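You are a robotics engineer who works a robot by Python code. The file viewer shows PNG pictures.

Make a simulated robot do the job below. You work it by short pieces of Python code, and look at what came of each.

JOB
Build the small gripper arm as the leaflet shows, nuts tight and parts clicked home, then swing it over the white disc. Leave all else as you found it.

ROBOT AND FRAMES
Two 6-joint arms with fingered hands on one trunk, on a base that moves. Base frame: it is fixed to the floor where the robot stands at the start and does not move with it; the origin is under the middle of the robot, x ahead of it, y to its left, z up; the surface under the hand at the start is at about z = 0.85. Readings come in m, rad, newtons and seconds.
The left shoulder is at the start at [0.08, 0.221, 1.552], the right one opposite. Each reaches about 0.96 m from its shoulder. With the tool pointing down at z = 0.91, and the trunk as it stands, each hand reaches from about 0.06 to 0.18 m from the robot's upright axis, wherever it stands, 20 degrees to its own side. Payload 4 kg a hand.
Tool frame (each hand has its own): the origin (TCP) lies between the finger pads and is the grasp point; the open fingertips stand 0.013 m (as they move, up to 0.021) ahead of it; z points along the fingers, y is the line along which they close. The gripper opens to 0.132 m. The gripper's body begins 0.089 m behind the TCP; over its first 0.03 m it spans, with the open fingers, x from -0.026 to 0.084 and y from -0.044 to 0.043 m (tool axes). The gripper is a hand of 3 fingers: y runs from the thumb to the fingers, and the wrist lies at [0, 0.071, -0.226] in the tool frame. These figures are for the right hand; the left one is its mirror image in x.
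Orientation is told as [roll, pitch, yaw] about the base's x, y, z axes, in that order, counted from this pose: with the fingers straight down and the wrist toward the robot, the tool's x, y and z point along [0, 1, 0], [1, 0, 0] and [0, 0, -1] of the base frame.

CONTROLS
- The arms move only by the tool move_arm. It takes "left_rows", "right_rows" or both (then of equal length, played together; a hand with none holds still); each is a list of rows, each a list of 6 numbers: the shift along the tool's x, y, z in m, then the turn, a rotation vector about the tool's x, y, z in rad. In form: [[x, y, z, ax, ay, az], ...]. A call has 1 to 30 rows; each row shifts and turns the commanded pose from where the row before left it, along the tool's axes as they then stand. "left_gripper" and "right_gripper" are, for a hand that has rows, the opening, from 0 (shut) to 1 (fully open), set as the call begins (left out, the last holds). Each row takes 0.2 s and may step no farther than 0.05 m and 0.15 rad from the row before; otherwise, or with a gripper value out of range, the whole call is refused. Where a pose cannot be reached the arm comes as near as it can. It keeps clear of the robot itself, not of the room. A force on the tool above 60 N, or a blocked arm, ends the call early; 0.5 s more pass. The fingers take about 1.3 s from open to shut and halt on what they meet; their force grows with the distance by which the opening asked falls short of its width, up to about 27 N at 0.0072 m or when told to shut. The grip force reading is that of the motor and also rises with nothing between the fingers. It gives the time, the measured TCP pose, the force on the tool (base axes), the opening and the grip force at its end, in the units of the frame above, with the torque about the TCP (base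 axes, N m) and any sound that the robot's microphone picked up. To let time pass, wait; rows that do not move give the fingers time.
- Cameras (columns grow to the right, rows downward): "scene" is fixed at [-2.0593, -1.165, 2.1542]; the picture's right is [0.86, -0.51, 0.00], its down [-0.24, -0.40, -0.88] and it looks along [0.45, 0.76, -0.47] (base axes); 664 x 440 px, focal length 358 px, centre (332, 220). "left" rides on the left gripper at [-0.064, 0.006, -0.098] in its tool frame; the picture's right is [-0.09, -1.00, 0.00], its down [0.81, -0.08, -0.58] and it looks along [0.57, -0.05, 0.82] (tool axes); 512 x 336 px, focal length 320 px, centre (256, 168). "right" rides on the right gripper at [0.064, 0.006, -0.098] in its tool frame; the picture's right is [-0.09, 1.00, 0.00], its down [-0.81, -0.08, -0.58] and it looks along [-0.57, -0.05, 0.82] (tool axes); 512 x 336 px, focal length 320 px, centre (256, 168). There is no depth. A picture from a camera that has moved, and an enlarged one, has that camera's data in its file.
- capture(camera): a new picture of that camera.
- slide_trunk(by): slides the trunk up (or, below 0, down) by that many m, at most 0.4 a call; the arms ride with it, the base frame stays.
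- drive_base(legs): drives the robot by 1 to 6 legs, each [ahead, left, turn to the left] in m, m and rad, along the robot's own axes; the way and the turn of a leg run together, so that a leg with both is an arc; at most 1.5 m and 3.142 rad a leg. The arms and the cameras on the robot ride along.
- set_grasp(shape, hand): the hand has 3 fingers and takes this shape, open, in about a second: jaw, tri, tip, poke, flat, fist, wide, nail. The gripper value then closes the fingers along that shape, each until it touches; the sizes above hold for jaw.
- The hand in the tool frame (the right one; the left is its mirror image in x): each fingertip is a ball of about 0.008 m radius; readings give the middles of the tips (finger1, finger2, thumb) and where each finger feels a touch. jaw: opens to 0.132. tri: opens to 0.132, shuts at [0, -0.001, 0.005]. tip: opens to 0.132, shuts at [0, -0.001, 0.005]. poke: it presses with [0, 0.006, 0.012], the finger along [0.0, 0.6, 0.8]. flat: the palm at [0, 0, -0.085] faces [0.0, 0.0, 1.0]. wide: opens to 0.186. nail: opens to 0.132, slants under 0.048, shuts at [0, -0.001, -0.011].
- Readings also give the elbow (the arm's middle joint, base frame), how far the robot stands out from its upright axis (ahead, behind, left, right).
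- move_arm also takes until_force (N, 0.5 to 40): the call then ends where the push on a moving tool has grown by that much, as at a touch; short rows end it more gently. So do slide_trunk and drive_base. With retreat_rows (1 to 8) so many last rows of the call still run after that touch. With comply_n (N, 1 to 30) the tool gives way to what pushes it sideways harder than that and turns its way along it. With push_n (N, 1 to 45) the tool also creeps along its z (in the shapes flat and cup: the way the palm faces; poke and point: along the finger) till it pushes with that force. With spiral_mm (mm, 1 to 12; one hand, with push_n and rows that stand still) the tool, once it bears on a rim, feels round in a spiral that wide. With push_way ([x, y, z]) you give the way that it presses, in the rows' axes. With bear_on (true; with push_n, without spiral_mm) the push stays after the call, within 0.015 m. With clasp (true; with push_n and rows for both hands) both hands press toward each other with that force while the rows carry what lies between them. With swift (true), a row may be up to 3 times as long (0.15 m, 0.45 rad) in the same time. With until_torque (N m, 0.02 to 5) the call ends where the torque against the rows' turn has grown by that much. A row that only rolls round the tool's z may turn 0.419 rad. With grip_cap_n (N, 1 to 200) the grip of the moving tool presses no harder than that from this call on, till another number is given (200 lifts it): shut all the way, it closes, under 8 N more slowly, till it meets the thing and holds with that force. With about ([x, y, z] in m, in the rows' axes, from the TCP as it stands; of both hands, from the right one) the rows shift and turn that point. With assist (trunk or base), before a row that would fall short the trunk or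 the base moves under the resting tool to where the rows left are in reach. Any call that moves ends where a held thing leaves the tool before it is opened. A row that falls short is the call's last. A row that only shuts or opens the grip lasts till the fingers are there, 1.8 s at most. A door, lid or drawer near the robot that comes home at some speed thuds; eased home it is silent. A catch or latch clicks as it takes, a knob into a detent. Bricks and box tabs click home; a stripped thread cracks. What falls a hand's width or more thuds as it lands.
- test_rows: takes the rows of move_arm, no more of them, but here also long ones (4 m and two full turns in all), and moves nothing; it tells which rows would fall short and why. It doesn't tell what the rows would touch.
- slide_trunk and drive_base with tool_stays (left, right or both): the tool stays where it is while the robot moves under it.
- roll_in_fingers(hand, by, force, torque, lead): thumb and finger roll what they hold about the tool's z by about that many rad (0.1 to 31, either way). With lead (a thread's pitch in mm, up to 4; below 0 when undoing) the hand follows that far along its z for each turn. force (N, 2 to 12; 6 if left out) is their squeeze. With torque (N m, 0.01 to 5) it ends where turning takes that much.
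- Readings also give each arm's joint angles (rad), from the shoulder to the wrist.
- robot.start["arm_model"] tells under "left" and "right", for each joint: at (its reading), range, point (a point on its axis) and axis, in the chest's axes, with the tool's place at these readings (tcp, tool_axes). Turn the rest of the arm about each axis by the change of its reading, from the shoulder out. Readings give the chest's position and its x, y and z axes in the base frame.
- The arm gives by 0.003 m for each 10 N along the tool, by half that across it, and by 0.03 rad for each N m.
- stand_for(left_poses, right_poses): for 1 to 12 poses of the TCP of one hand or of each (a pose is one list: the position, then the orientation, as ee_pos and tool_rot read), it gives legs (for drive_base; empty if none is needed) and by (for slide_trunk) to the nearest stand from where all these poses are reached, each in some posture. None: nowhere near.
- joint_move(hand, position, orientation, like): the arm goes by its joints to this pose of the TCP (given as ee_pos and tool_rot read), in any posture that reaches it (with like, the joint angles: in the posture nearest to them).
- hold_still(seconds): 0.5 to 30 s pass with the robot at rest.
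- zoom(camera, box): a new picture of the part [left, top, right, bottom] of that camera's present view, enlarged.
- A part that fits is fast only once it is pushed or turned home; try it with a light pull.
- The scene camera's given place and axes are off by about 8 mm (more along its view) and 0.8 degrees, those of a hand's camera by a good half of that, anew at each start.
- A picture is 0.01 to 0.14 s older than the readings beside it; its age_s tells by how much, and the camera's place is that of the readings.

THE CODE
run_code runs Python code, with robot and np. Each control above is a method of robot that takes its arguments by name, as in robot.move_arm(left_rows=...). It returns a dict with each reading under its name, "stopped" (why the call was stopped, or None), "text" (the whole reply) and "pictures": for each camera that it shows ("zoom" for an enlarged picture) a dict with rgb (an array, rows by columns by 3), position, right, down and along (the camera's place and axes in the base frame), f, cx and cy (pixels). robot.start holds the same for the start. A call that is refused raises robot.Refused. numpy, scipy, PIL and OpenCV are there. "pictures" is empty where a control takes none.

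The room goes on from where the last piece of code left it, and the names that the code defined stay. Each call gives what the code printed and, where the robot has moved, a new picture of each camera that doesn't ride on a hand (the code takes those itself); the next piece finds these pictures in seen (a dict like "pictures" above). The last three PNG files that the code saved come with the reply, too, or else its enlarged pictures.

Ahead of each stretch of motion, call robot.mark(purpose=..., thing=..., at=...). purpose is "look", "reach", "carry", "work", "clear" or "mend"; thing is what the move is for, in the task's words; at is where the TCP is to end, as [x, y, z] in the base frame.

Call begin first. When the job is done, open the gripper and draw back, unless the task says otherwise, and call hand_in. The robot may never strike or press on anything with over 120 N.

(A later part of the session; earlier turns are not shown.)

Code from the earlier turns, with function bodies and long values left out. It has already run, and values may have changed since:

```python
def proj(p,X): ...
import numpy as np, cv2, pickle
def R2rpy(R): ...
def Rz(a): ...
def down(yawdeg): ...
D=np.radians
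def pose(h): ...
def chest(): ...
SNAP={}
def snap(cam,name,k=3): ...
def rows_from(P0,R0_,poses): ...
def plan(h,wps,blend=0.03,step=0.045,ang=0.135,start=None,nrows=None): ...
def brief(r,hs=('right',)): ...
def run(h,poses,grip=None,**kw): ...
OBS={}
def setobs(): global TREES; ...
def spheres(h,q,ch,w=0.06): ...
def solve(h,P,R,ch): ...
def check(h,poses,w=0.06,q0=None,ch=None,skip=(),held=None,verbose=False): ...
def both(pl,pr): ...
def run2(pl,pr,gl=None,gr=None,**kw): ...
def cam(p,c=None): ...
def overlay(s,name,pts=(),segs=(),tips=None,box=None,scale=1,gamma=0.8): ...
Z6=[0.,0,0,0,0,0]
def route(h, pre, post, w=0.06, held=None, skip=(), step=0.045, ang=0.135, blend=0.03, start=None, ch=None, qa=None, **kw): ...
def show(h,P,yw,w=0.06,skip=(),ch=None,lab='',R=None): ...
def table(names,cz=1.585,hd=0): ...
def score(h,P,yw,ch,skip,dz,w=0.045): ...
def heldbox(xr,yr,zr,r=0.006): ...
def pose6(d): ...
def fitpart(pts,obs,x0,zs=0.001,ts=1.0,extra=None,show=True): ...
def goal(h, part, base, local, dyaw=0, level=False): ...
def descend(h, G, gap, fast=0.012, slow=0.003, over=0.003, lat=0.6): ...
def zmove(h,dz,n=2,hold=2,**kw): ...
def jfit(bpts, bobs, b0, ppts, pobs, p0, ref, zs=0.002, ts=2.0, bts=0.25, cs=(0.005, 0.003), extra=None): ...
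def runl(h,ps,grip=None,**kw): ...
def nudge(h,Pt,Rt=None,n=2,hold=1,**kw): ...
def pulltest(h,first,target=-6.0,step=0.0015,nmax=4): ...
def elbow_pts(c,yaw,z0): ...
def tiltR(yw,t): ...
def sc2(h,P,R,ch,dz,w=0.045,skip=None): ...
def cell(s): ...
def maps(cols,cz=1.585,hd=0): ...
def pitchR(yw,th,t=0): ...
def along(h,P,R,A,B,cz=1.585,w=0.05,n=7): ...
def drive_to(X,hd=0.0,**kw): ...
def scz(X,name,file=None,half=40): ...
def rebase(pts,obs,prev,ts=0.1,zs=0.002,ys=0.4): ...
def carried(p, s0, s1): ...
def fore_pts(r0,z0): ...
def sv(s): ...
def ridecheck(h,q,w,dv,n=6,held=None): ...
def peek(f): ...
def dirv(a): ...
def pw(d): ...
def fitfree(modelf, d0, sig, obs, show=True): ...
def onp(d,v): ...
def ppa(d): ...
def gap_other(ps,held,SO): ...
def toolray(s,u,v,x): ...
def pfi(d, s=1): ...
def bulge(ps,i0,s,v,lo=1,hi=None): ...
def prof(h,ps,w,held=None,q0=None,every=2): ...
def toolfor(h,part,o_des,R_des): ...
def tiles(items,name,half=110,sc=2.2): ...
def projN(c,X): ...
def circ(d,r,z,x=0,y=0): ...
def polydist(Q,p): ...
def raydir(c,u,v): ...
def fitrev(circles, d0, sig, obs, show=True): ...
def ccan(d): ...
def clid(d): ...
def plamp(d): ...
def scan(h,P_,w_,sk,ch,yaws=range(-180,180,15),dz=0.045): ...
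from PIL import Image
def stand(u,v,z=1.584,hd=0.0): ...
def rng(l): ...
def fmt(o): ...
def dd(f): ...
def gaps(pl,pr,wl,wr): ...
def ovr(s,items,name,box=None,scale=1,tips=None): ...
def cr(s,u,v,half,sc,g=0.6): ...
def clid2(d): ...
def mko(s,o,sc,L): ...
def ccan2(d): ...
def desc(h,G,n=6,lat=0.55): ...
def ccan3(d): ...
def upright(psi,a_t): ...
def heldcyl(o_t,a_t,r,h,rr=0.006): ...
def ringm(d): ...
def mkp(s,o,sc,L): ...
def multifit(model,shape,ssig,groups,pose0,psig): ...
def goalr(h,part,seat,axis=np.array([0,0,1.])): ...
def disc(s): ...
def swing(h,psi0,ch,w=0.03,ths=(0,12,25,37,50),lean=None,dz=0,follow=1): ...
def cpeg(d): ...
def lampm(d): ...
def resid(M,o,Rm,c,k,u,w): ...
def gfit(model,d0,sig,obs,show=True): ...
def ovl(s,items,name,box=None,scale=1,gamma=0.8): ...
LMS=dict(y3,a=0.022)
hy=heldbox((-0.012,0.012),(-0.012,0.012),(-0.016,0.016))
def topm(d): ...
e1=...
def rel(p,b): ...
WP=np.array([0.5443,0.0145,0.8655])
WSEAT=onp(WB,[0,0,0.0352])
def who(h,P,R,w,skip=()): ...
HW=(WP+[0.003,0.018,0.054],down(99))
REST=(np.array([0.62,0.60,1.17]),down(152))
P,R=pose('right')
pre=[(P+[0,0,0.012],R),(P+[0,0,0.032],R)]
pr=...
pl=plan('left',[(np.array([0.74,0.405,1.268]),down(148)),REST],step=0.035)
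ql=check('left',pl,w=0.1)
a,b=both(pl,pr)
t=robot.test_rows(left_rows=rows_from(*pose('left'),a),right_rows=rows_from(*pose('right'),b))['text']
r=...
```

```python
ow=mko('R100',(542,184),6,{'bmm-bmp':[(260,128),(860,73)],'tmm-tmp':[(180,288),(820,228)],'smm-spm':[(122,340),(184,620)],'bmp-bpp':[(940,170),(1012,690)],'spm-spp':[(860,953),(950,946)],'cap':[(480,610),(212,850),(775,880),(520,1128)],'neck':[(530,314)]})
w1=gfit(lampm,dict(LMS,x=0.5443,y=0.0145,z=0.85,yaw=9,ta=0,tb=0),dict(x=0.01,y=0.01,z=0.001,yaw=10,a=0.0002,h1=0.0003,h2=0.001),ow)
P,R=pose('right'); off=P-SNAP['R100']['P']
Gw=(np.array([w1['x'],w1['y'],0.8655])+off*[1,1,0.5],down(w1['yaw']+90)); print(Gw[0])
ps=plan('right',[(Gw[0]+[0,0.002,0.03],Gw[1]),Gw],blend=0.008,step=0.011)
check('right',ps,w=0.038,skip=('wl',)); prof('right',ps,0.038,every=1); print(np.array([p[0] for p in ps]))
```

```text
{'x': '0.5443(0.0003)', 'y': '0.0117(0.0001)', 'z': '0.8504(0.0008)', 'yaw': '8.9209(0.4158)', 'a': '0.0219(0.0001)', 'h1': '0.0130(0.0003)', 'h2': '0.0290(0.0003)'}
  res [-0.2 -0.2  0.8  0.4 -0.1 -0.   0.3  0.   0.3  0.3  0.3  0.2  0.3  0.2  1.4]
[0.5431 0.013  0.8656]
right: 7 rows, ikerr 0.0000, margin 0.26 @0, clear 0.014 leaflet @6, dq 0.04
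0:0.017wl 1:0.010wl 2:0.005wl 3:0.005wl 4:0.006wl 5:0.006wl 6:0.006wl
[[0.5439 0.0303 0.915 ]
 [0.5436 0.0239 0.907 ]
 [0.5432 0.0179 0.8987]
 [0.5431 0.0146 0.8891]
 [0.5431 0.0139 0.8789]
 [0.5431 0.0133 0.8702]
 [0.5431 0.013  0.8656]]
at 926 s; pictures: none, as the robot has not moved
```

```python
print([who('right',p[0],p[1],0.038)[1][1] for p in ps])
r=run('right',ps+[ps[-1]],until_force=3)
snap('right','R101'); print(SNAP['R101']['P'])
Image.fromarray(cr('R101',765,490,150,4.4,0.8)).save('b.png')
```

```text
[np.float64(0.026), np.float64(0.021), np.float64(0.017), np.float64(0.017), np.float64(0.019), np.float64(0.017), np.float64(0.014)]
  > right joints allow a turn about the tool's z of: [4.538, -1.571]
 t=929.3 right pos [0.5461, 0.0108, 0.8675] rpy [-0.1 -0.3 99.1] F [-0.3, 0.6, -0.3] M [0.01, 0.01, 0.0] w 0.0389 gf 0.0
[0.547  0.0094 0.8662]
at 929 s; pictures: scene, R101.png, b.png
```

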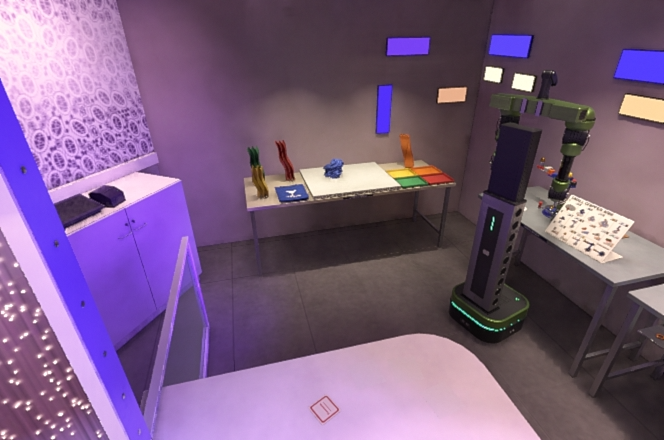

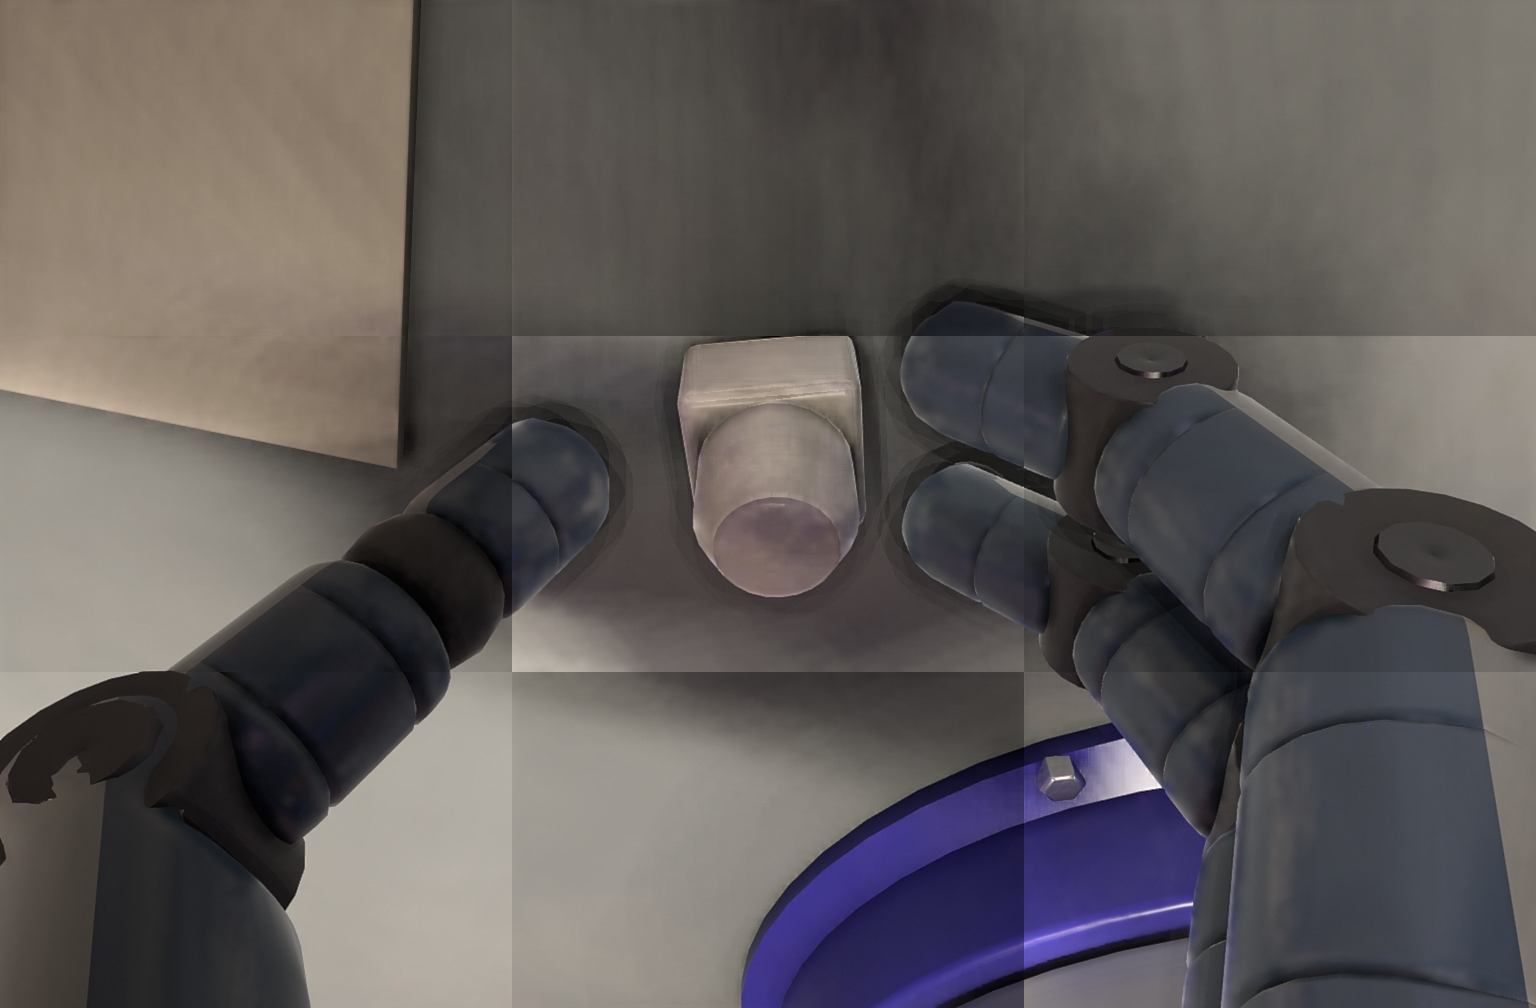

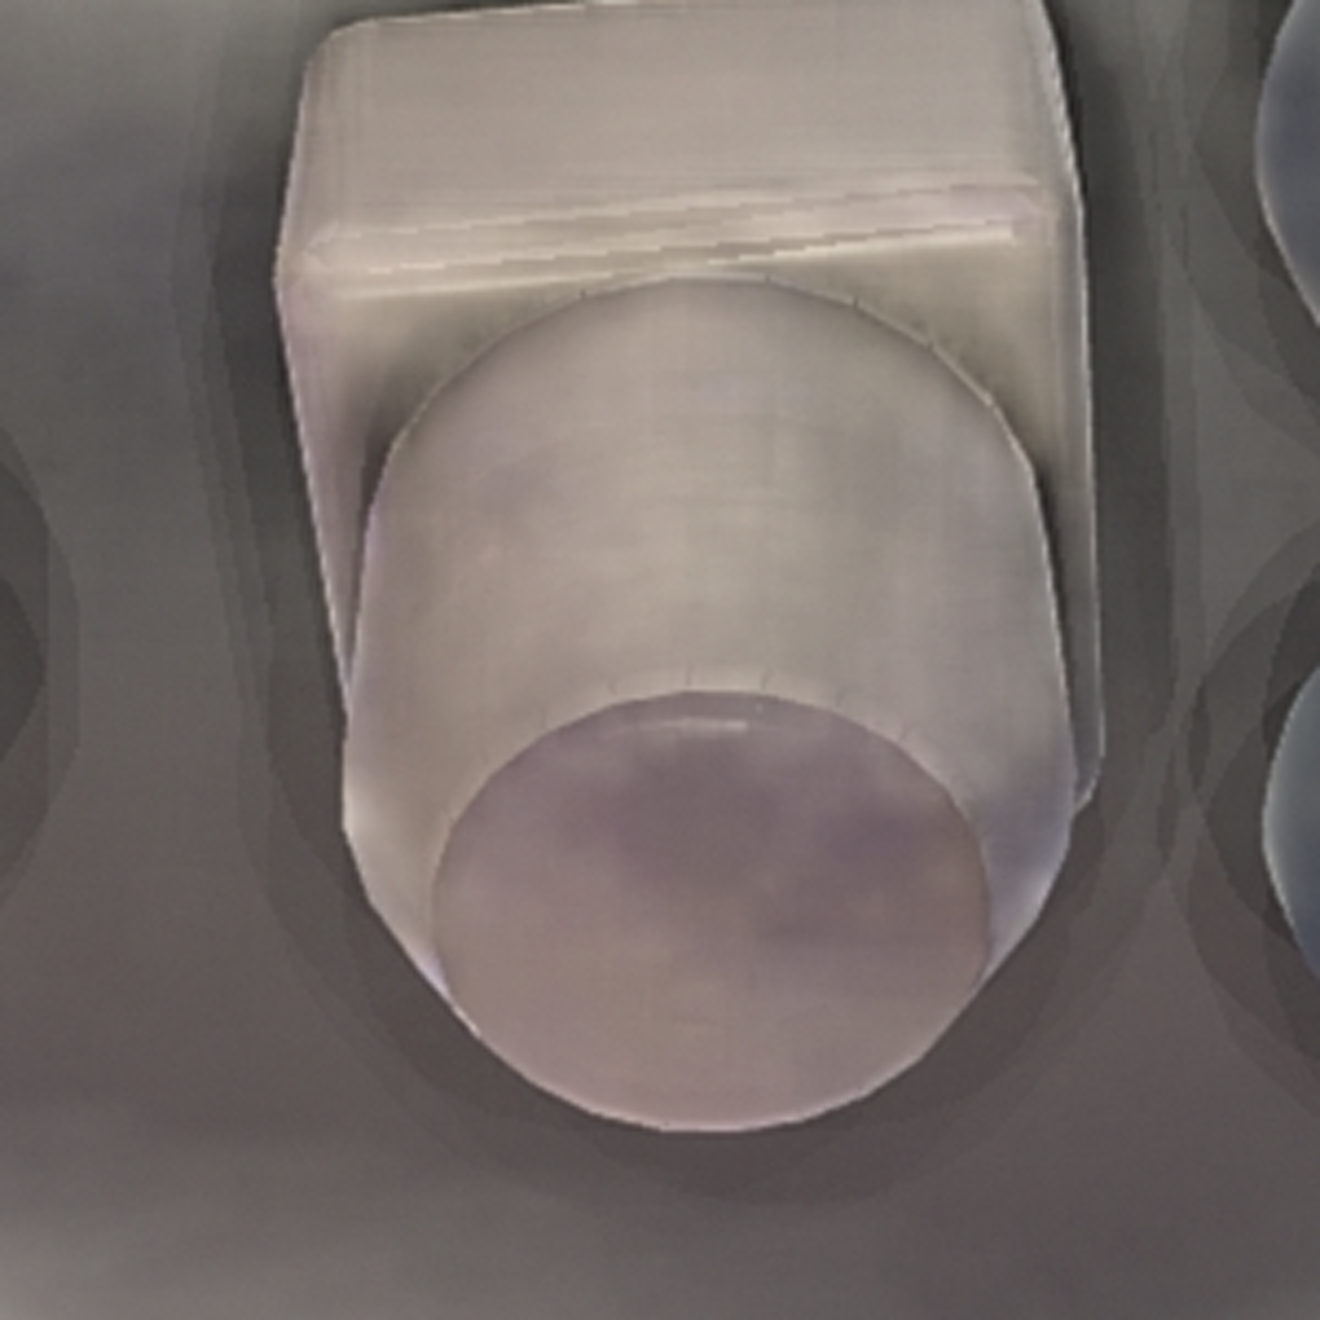

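```python
ow2=mko('R101',(615,340),4.4,{'bmm-bmp':[(370,20),(600,1)],'tmm-tmp':[(350,242),(990,185)],'smm-spm':[(277,300),(344,690)],'smp-spp':[(1085,260),(1104,740)],'cap':[(720,667),(430,915),(993,910),(705,1133)],'neck':[(710,277)]})
w2=gfit(lampm,dict(w1,a=0.0218),dict(x=0.01,y=0.01,z=0.003,yaw=10,h1=0.001,h2=0.001,rt=0.0003,rc=0.0003),ow2)
P,R=SNAP['R101']['P'],SNAP['R101']['R']; e=R.T@(pose6(w2)[0]-P); print(e)
dx=e[0]-0.0003; dy=e[1]+0.0002; dz=np.clip(e[2]-0.0144,0,0.0015)
r=brief(robot.move_arm(right_rows=[[float(dx),float(dy),float(dz),0,0,0],Z6,Z6],right_gripper=0.032/0.132))
snap('right','R102'); print(R.T@(SNAP['R102']['P']-P),dx,dy,dz)
Image.fromarray(np.hstack([cr('R95',765,470,200,1.8,0.8),cr('R102',765,470,200,1.8,0.8)])).save('b.png')
```

```text
{'x': '0.5446(0.0003)', 'y': '0.0118(0.0001)', 'z': '0.8517(0.0007)', 'yaw': '9.1163(0.3739)', 'h1': '0.0132(0.0003)', 'h2': '0.0291(0.0003)', 'rt': '0.0071(0.0001)', 'rc': '0.0090(0.0001)'}
  res [-0.1  0.1  0.3 -0.3 -0.  -0.  -0.4  0.1  1.2 -1.  -1.4  1.7 -0.1]
[0.002  0.0027 0.0145]
  > right joints allow a turn about the tool's z of: [4.538, -1.571]
 t=930.3 right pos [0.5439, 0.013, 0.867] rpy [ 0.1 -0.3 99.2] F [0.0, -0.2, -0.4] M [0.04, 0.0, 0.0] w 0.0307 gf 0.0
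    {'right_mean force': [0.03, 0.48, -0.09]}
[ 0.0013  0.0042 -0.0011] 0.0016806840633530515 0.0029015819619050494 0.00013551254008699158
at 930 s; pictures: scene, R102.png, b.png
```

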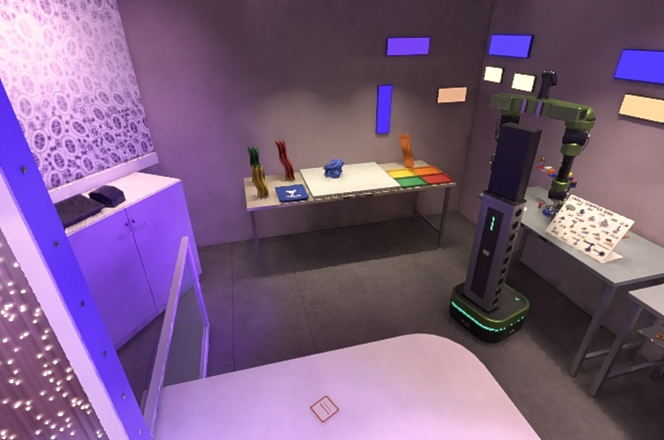

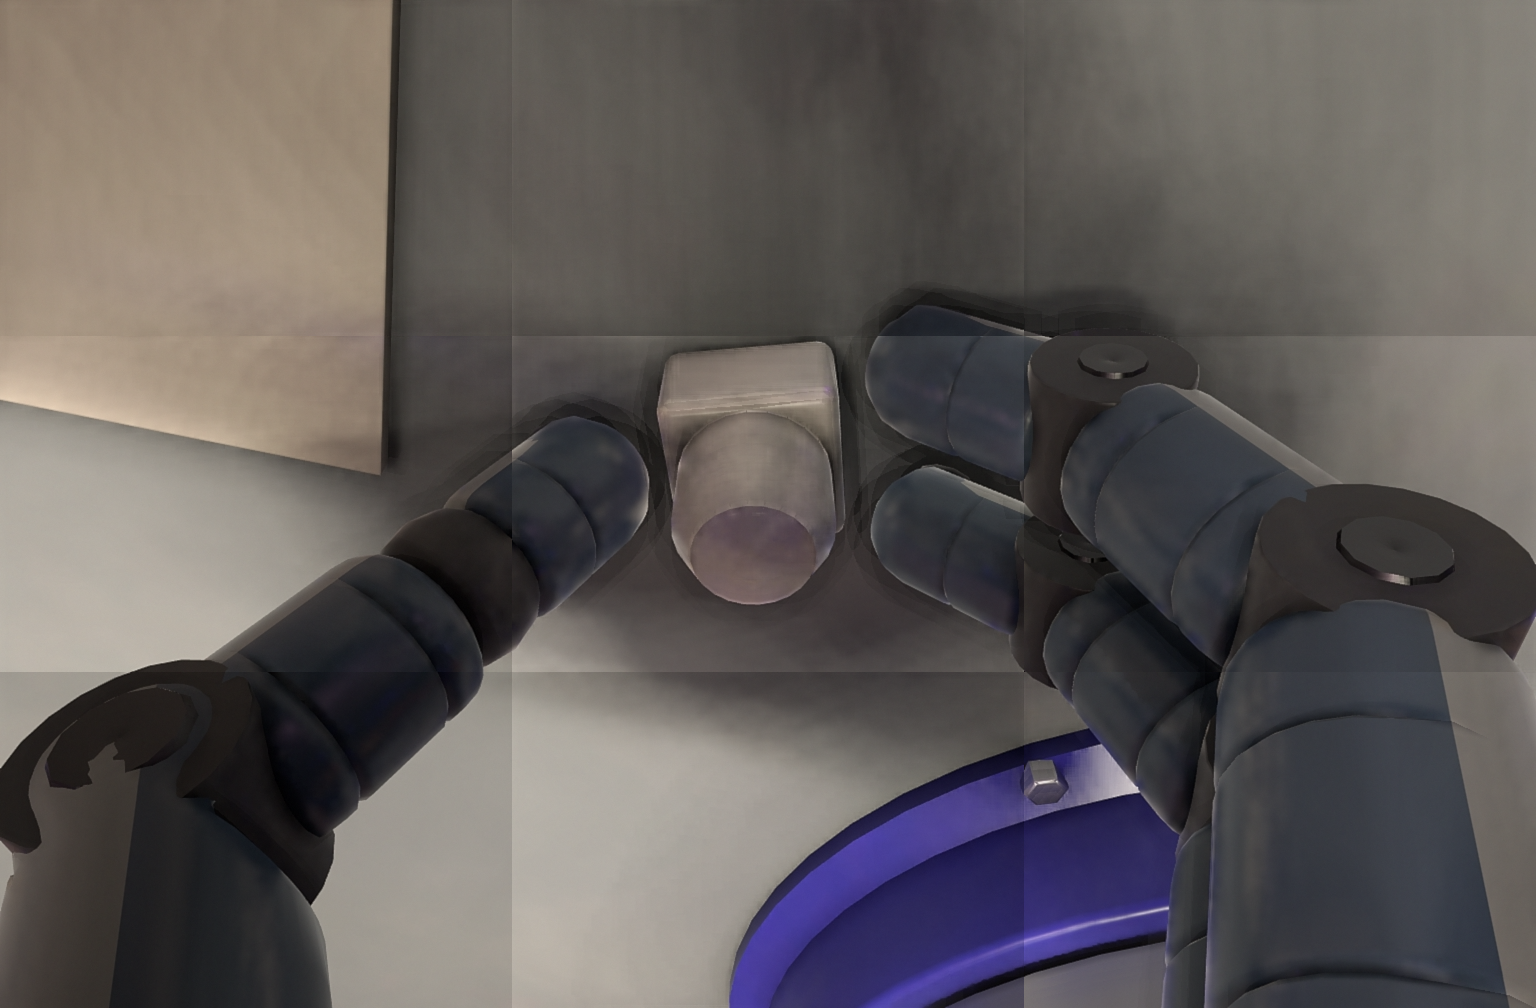

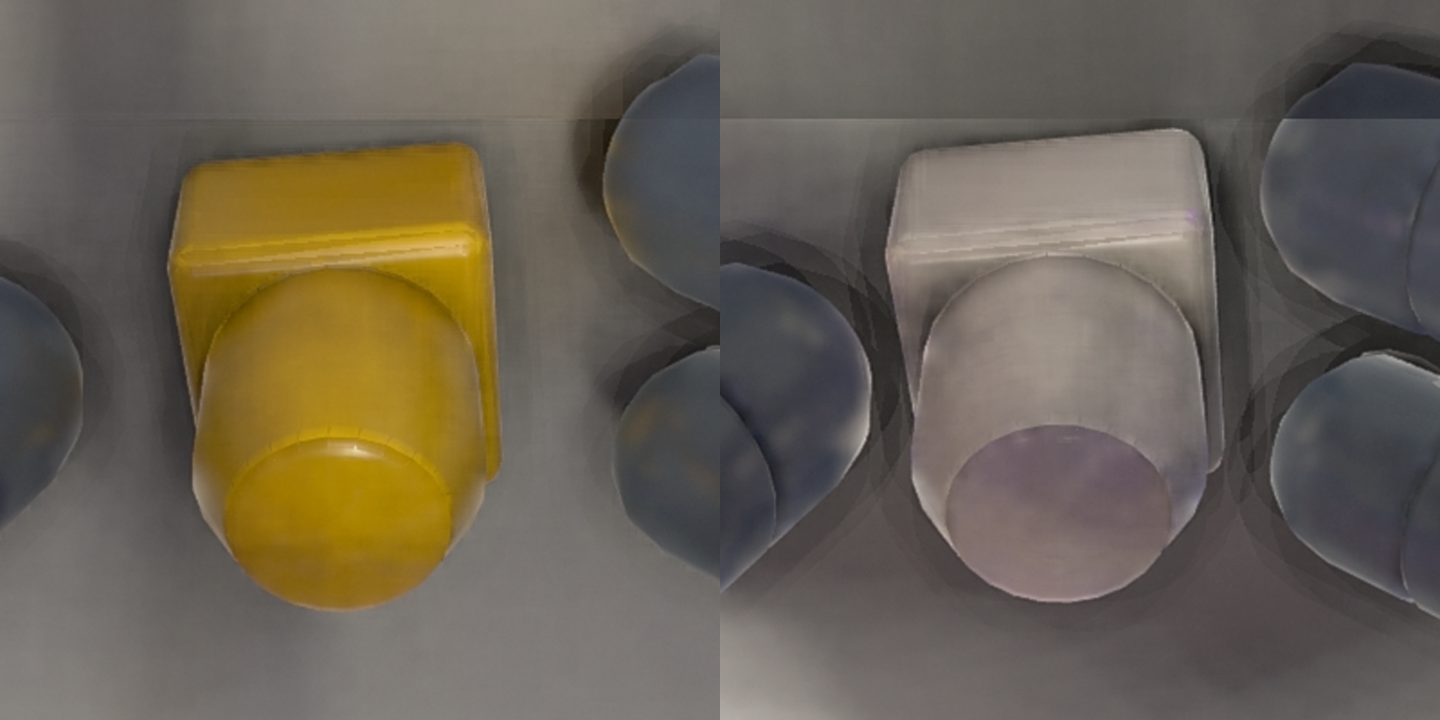

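```python
r=brief(robot.move_arm(right_rows=[Z6],right_gripper=0,grip_cap_n=16))
print(r['right_fingertips'])
snap('right','R103')
Image.fromarray(cr('R103',765,490,200,3.3,0.8)).save('b.png')
```

```text
> right joints allow a turn about the tool's z of: [4.538, -1.571]
 t=931.6 right pos [0.5439, 0.0129, 0.8669] rpy [ 0.1 -0.3 99.2] F [-0.6, 0.4, -0.1] M [-0.02, 0.04, -0.01] w 0.0193 gf 16.0
    {'right_mean force': [0.09, -0.14, 0.16], 'right_touch': [[0.0115, 0.0106, 0.0041], [-0.0094, 0.0119, 0.0051], [0.0009, -0.0108, 0.0028]]}
[[0.0111, 0.0174, 0.0049], [-0.0117, 0.0167, 0.0041], [0.0003, -0.017, 0.0032]]
at 932 s; pictures: scene, R103.png, b.png
```

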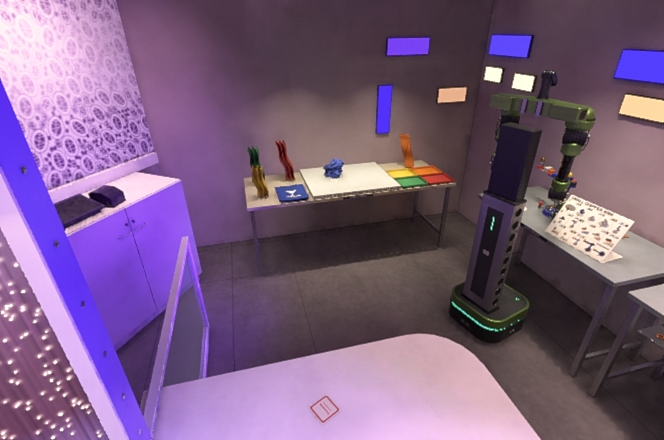

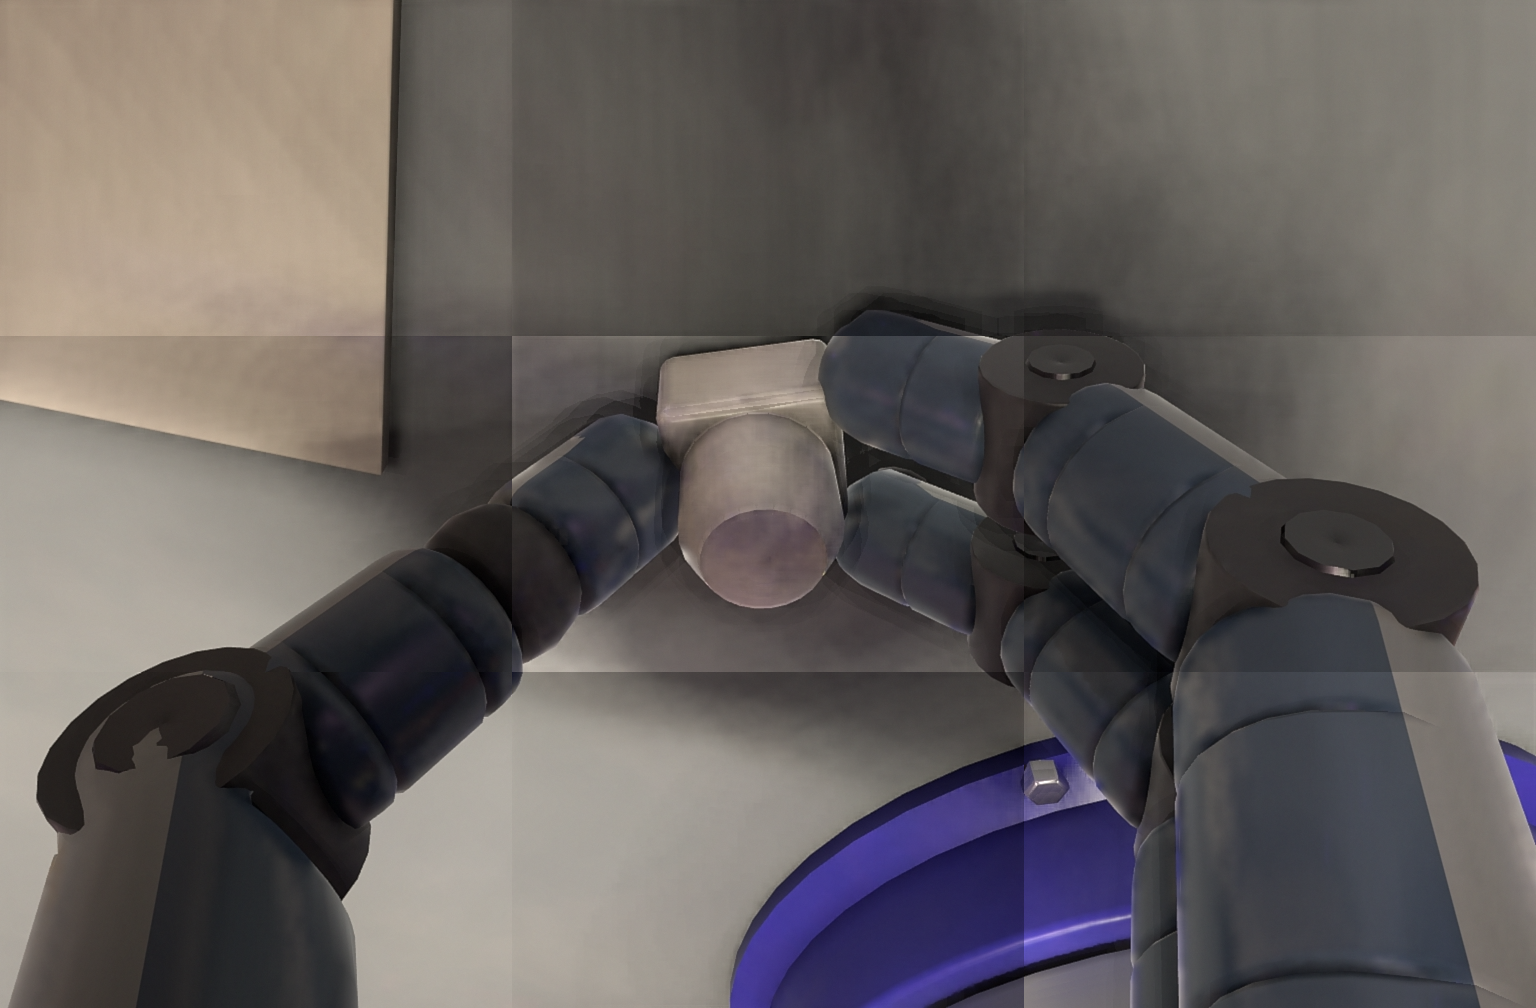

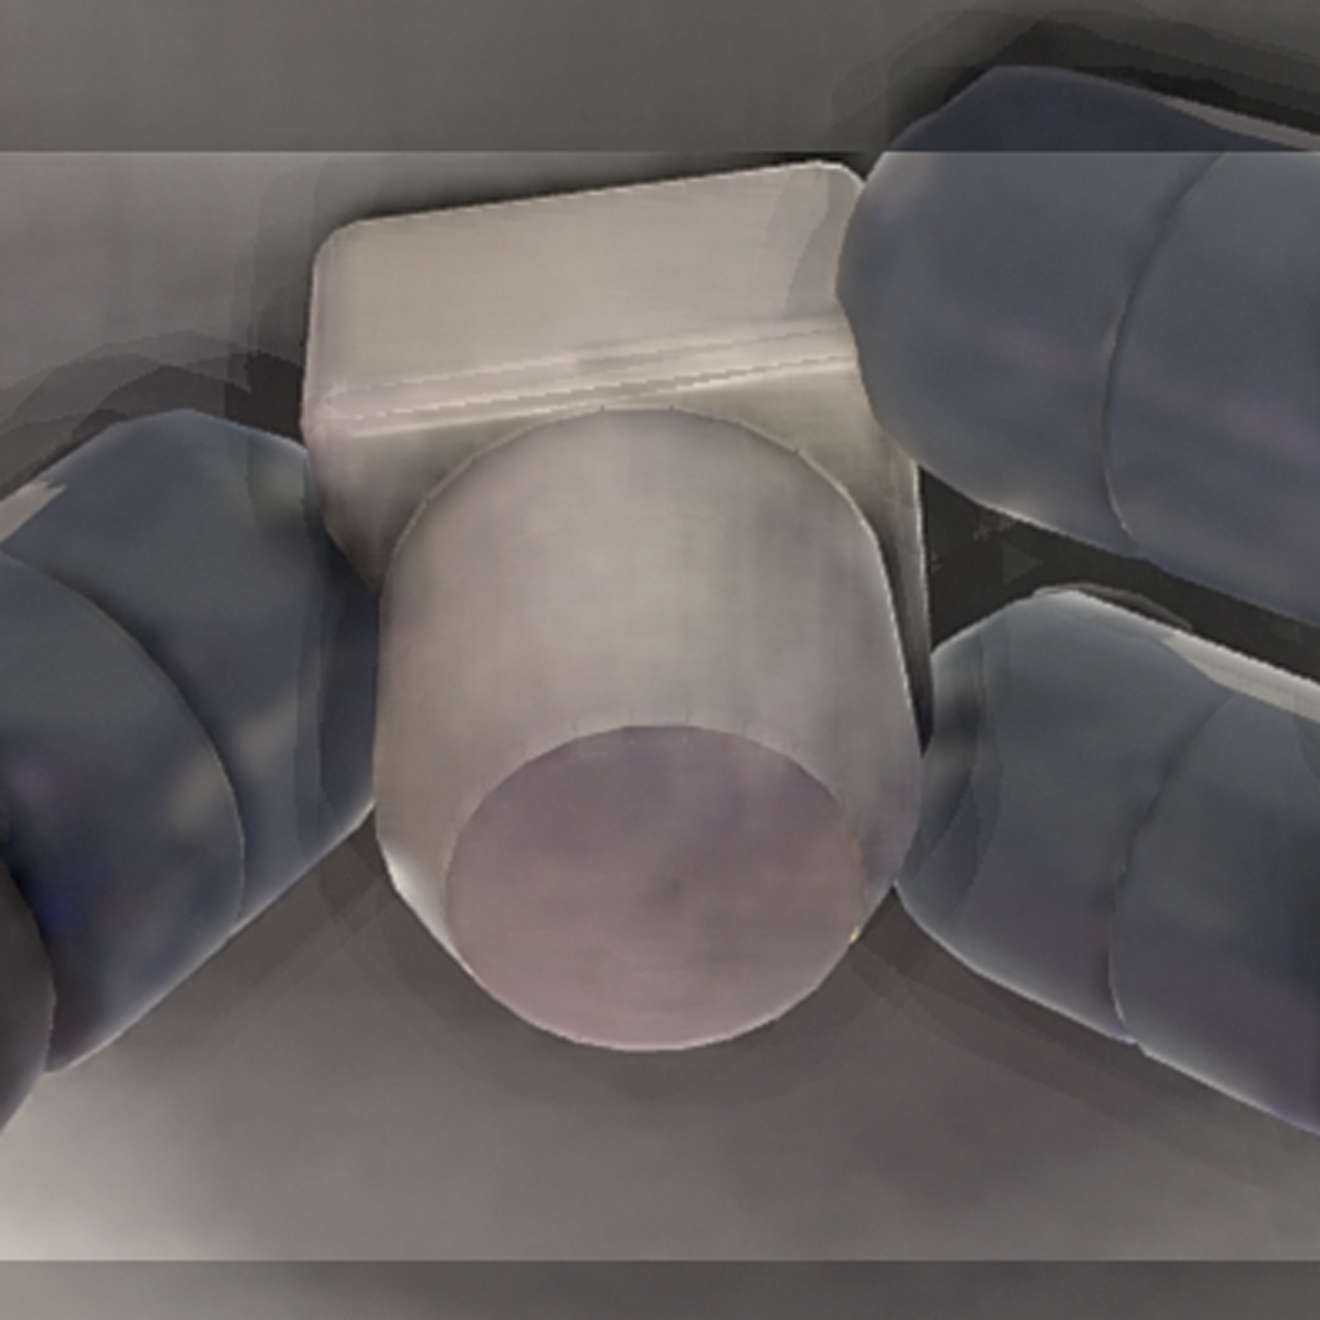

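```python
ow3=mko('R103',(565,290),3.3,{'bmm-bmp':[(365,220),(810,160)],'tmm-tmp':[(350,393),(830,326)],'smm-spm':[(303,435)],'smp-spp':[(919,470),(932,660)],'cap':[(660,704),(442,885),(873,870),(655,1051)],'neck':[(645,408)]})
w3=gfit(lampm,dict(LMS,x=0.5445,y=0.012,z=0.851,yaw=9),dict(x=0.01,y=0.01,z=0.003,yaw=10,ta=6,tb=6),ow3)
P,R=SNAP['R103']['P'],SNAP['R103']['R']; o,Rm=pose6(w3); ow_t,Rw_t=R.T@(o-P),R.T@Rm; print(ow_t,Rw_t)
OBS.pop('wl',None); setobs()
Rt=Rz(D(75.6))@Rw_t.T; print(np.degrees(R2rpy(Rt)))
HWQ=(WSEAT+[0,0,0.034]-Rt@ow_t,Rt)
P,R=pose('right')
pre=[(P+[0,0.002,0.012],R),(P+[0.004,0.03,0.05],R),(P+[0.008,0.06,0.1],Rz(D(4))@R)]
pr=route('right',pre,[(HWQ[0]+[-0.04,0.005,0.012],Rt),HWQ],w=0.022,held=hy,cl=0.05,cp=0.045,blend=0.015)
qr=check('right',pr,w=0.022,held=hy); prof('right',pr,0.022,held=hy,every=1); print(gaps([pose('left')],pr,0.1,0.022).min()); print(np.array([np.r_[p[0],np.degrees(R2rpy(p[1]))] for p in pr]))
```

```text
{'x': '0.5441(0.0002)', 'y': '0.0128(0.0001)', 'z': '0.8529(0.0005)', 'yaw': '10.6669(0.4807)', 'ta': '-2.9487(0.3818)', 'tb': '0.1076(0.4665)'}
  res [-0.8 -0.6  0.7 -0.1  0.  -0.8  0.4  1.4 -0.6 -0.8  0.7 -1.6]
[ 0.001  -0.0003  0.0143] [[-0.9996  0.0274 -0.0093]
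 [ 0.0269  0.998   0.0568]
 [ 0.0109  0.0565 -0.9983]]
[ -0.5366  -3.255  164.0577]
right: 13 rows, ikerr 0.0000, margin 0.15 @7, clear 0.019 wrist2 @12, dq 0.14
0:0.024leaf 1:0.044tt 2:0.059elbo 3:0.055elbo 4:0.050elbo 5:0.052elbo 6:0.045elbo 7:0.049elbo 8:0.052fore 9:0.054fore 10:0.038wris 11:0.025wris 12:0.019wris
0.176
[[  0.5452   0.0238   0.891    0.1146  -0.3438  99.179 ]
 [  0.5487   0.0493   0.9276   0.1146  -0.3438 100.0517]
 [  0.5527   0.0727   0.9654   0.0778  -0.3608 103.6445]
 [  0.5638   0.0946   0.9919  -0.2914  -0.4055 111.2723]
 [  0.5748   0.1169   1.0235  -0.6275  -0.22   118.9499]
 [  0.5849   0.1397   1.0603  -0.824    0.053  126.4512]
 [  0.5944   0.1617   1.098   -0.8431   0.2331 133.542 ]
 [  0.6054   0.1838   1.1353  -0.6972   0.2057 140.6102]
 [  0.6214   0.2068   1.1701  -0.421   -0.1342 147.8768]
 [  0.6457   0.2306   1.1989  -0.16    -0.9419 155.121 ]
 [  0.6788   0.2535   1.218   -0.2879  -2.4419 161.686 ]
 [  0.7146   0.2596   1.2168  -0.5366  -3.255  164.0577]
 [  0.7337   0.2572   1.211   -0.5366  -3.255  164.0577]]
at 932 s; pictures: none, as the robot has not moved
```

```python
robot.mark(purpose='carry',thing='white lamp',at=[float(v) for v in WSEAT-Rt@ow_t])
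ps=[(P+[0,0.0005,0.007],R)]+pr+[pr[-1]]
r=run('right',ps)
snap('right','R104'); print(SNAP['R104']['P'])
Image.fromarray(cr('R104',765,400,260,2.5,0.7)).save('b.png')
```

```text
> right joints allow a turn about the tool's z of: [0.698, -0.698]
 t=935.5 right pos [0.734, 0.2555, 1.2116] rpy [ -0.3  -3.  163.7] F [-0.2, 0.4, 0.0] M [0.0, 0.02, -0.02] w 0.0191 gf 11.4
    {'right_touch': [[0.0111, 0.0116, 0.0036], [-0.0086, 0.0112, 0.0049], [-0.0004, -0.0106, 0.0036]]}
[0.7353 0.2545 1.211 ]
at 936 s; pictures: scene, R104.png, b.png
```

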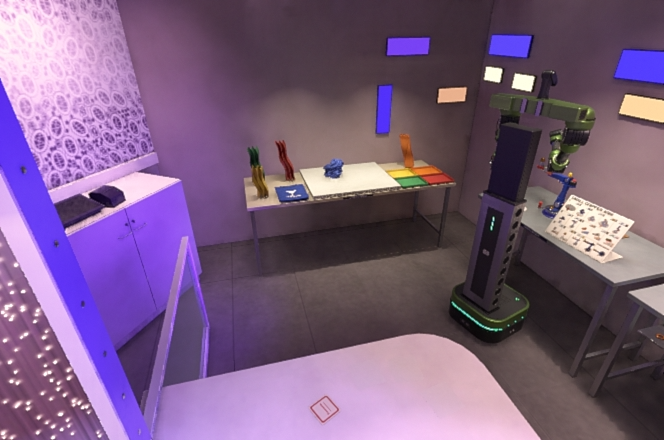

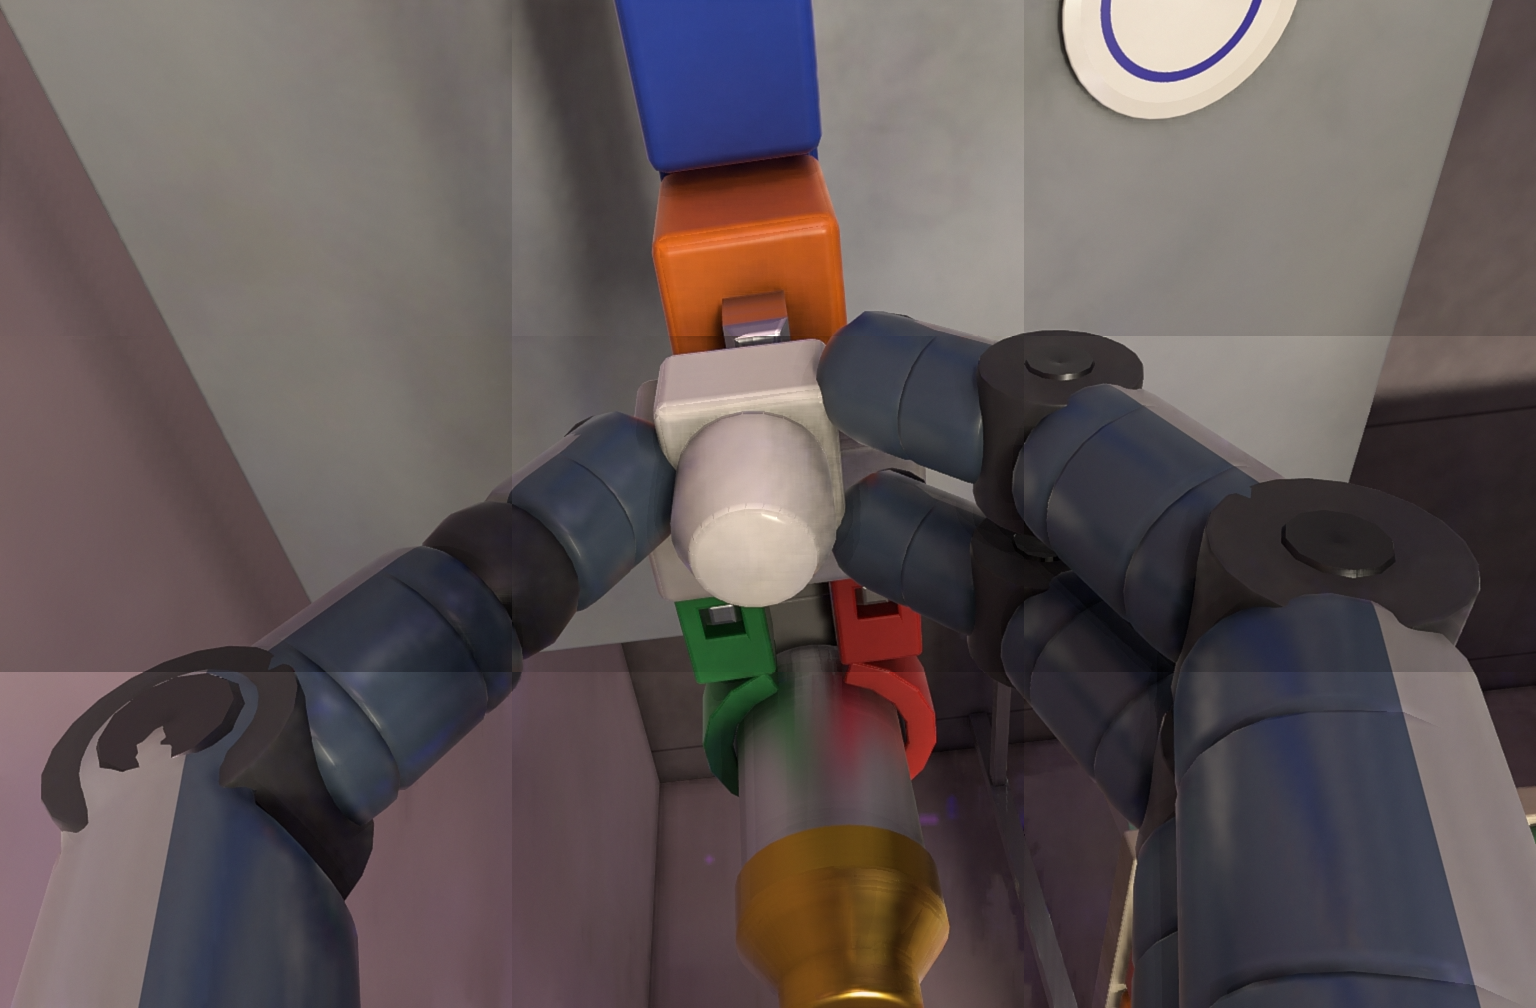

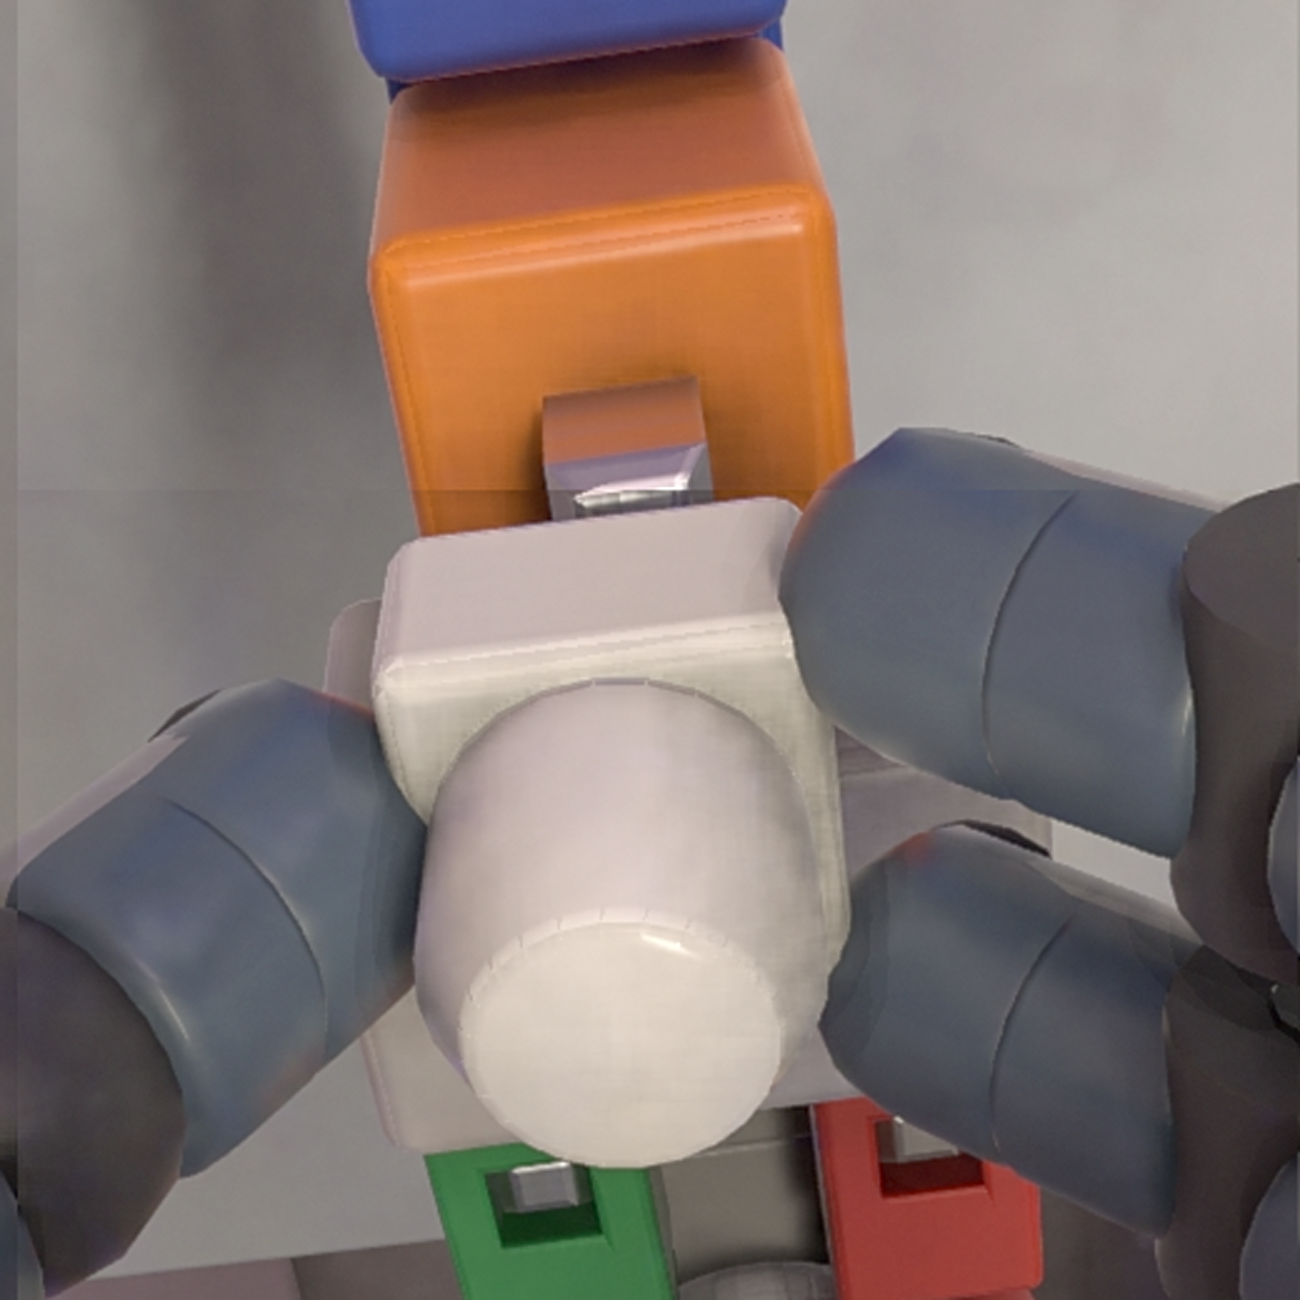

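```python
ox=mko('R104',(505,140),2.5,{'tmm-tmp':[(410,248),(790,196)],'smm-spm':[(369,290),(419,530)],'smp-spp':[(834,225),(854,450)],'pbmm':[(544,397)],'pbmp':[(697,378)],'psmm':[(545,463)],'psmp':[(707,442)],'ptmm':[(577,495)],'ptmp':[(688,480)]})
W0=dict(e1,x=0.733,y=0.2565,z=1.1627,yaw=75.6,ta=0,tb=0,l=0.0151,w=0.0145)
x1=gfit(topm,W0,dict(x=0.005,y=0.005,z=0.001,yaw=0.4,ta=0.3,tb=0.3,l=0.001,w=0.0005),ox)
ow4=mko('R104',(505,140),2.5,{'bmm-bmp':[(425,538),(770,497)],'tmm-tmp':[(410,664),(780,621)],'smm-spm':[(373,705)],'smp-spp':[(834,740),(849,900)],'cap':[(625,907),(459,1040),(784,1032),(625,1168)],'neck':[(620,680)]})
w4=gfit(lampm,dict(LMS,x=0.735,y=0.255,z=1.197,yaw=75),dict(x=0.01,y=0.01,z=0.005,yaw=10,ta=6,tb=6),ow4)
rel(w4,x1); print(SNAP['R104']['R'].T@(pose6(w4)[0]-SNAP['R104']['P']))
```

```text
{'x': '0.7335(0.0001)', 'y': '0.2560(0.0004)', 'z': '1.1624(0.0009)', 'yaw': '75.3996(0.2786)', 'ta': '-0.0041(0.2810)', 'tb': '-0.0886(0.2573)', 'l': '0.0160(0.0002)', 'w': '0.0148(0.0001)'}
  res [-0.5  0.3  0.4  0.2  0.4  0.1 -0.3  0.4  0.3 -0.7 -0.1  0.4  0.3 -0.2 -1.2  0.2 -0.2 -0.1]
{'x': '0.7347(0.0001)', 'y': '0.2539(0.0002)', 'z': '1.1962(0.0005)', 'yaw': '75.1056(0.4463)', 'ta': '0.6419(0.3935)', 'tb': '1.7505(0.4064)'}
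  res [-0.3 -0.4 -0.  -0.2 -0.3  0.1  0.1  0.7 -0.8 -0.9  1.  -0.8]
part in base [-0.0017 -0.0017  0.0338] rot deg [ 1.9429 -0.1566 -0.2943]
[ 0.0009 -0.0004  0.0148]
at 936 s; pictures: none, as the robot has not moved
```

```python
P,R=pose('right'); o,Rm=pose6(w4); dR=Rz(D(x1['yaw']))@Rm.T
tgt=onp(x1,[-0.0007,0,0.0175]); G=(tgt+dR@(P-o),dR@R)
ps=desc('right',G,n=3)
r=run('right',ps+[ps[-1]])
snap('right','R105')
Image.fromarray(cr('R105',765,400,260,2.5,0.7)).save('b.png')
```

```text
> right joints allow a turn about the tool's z of: [0.873, -0.698]
 t=936.6 right pos [0.7316, 0.2583, 1.1954] rpy [ -0.5  -1.  164.3] F [0.1, 0.7, 1.1] M [0.04, 0.02, -0.01] w 0.0191 gf 11.1
    {'right_touch': [[0.011, 0.0118, 0.0037], [-0.0086, 0.0109, 0.005], [-0.0006, -0.0114, 0.0038]]}
at 937 s; pictures: scene, R105.png, b.png
```

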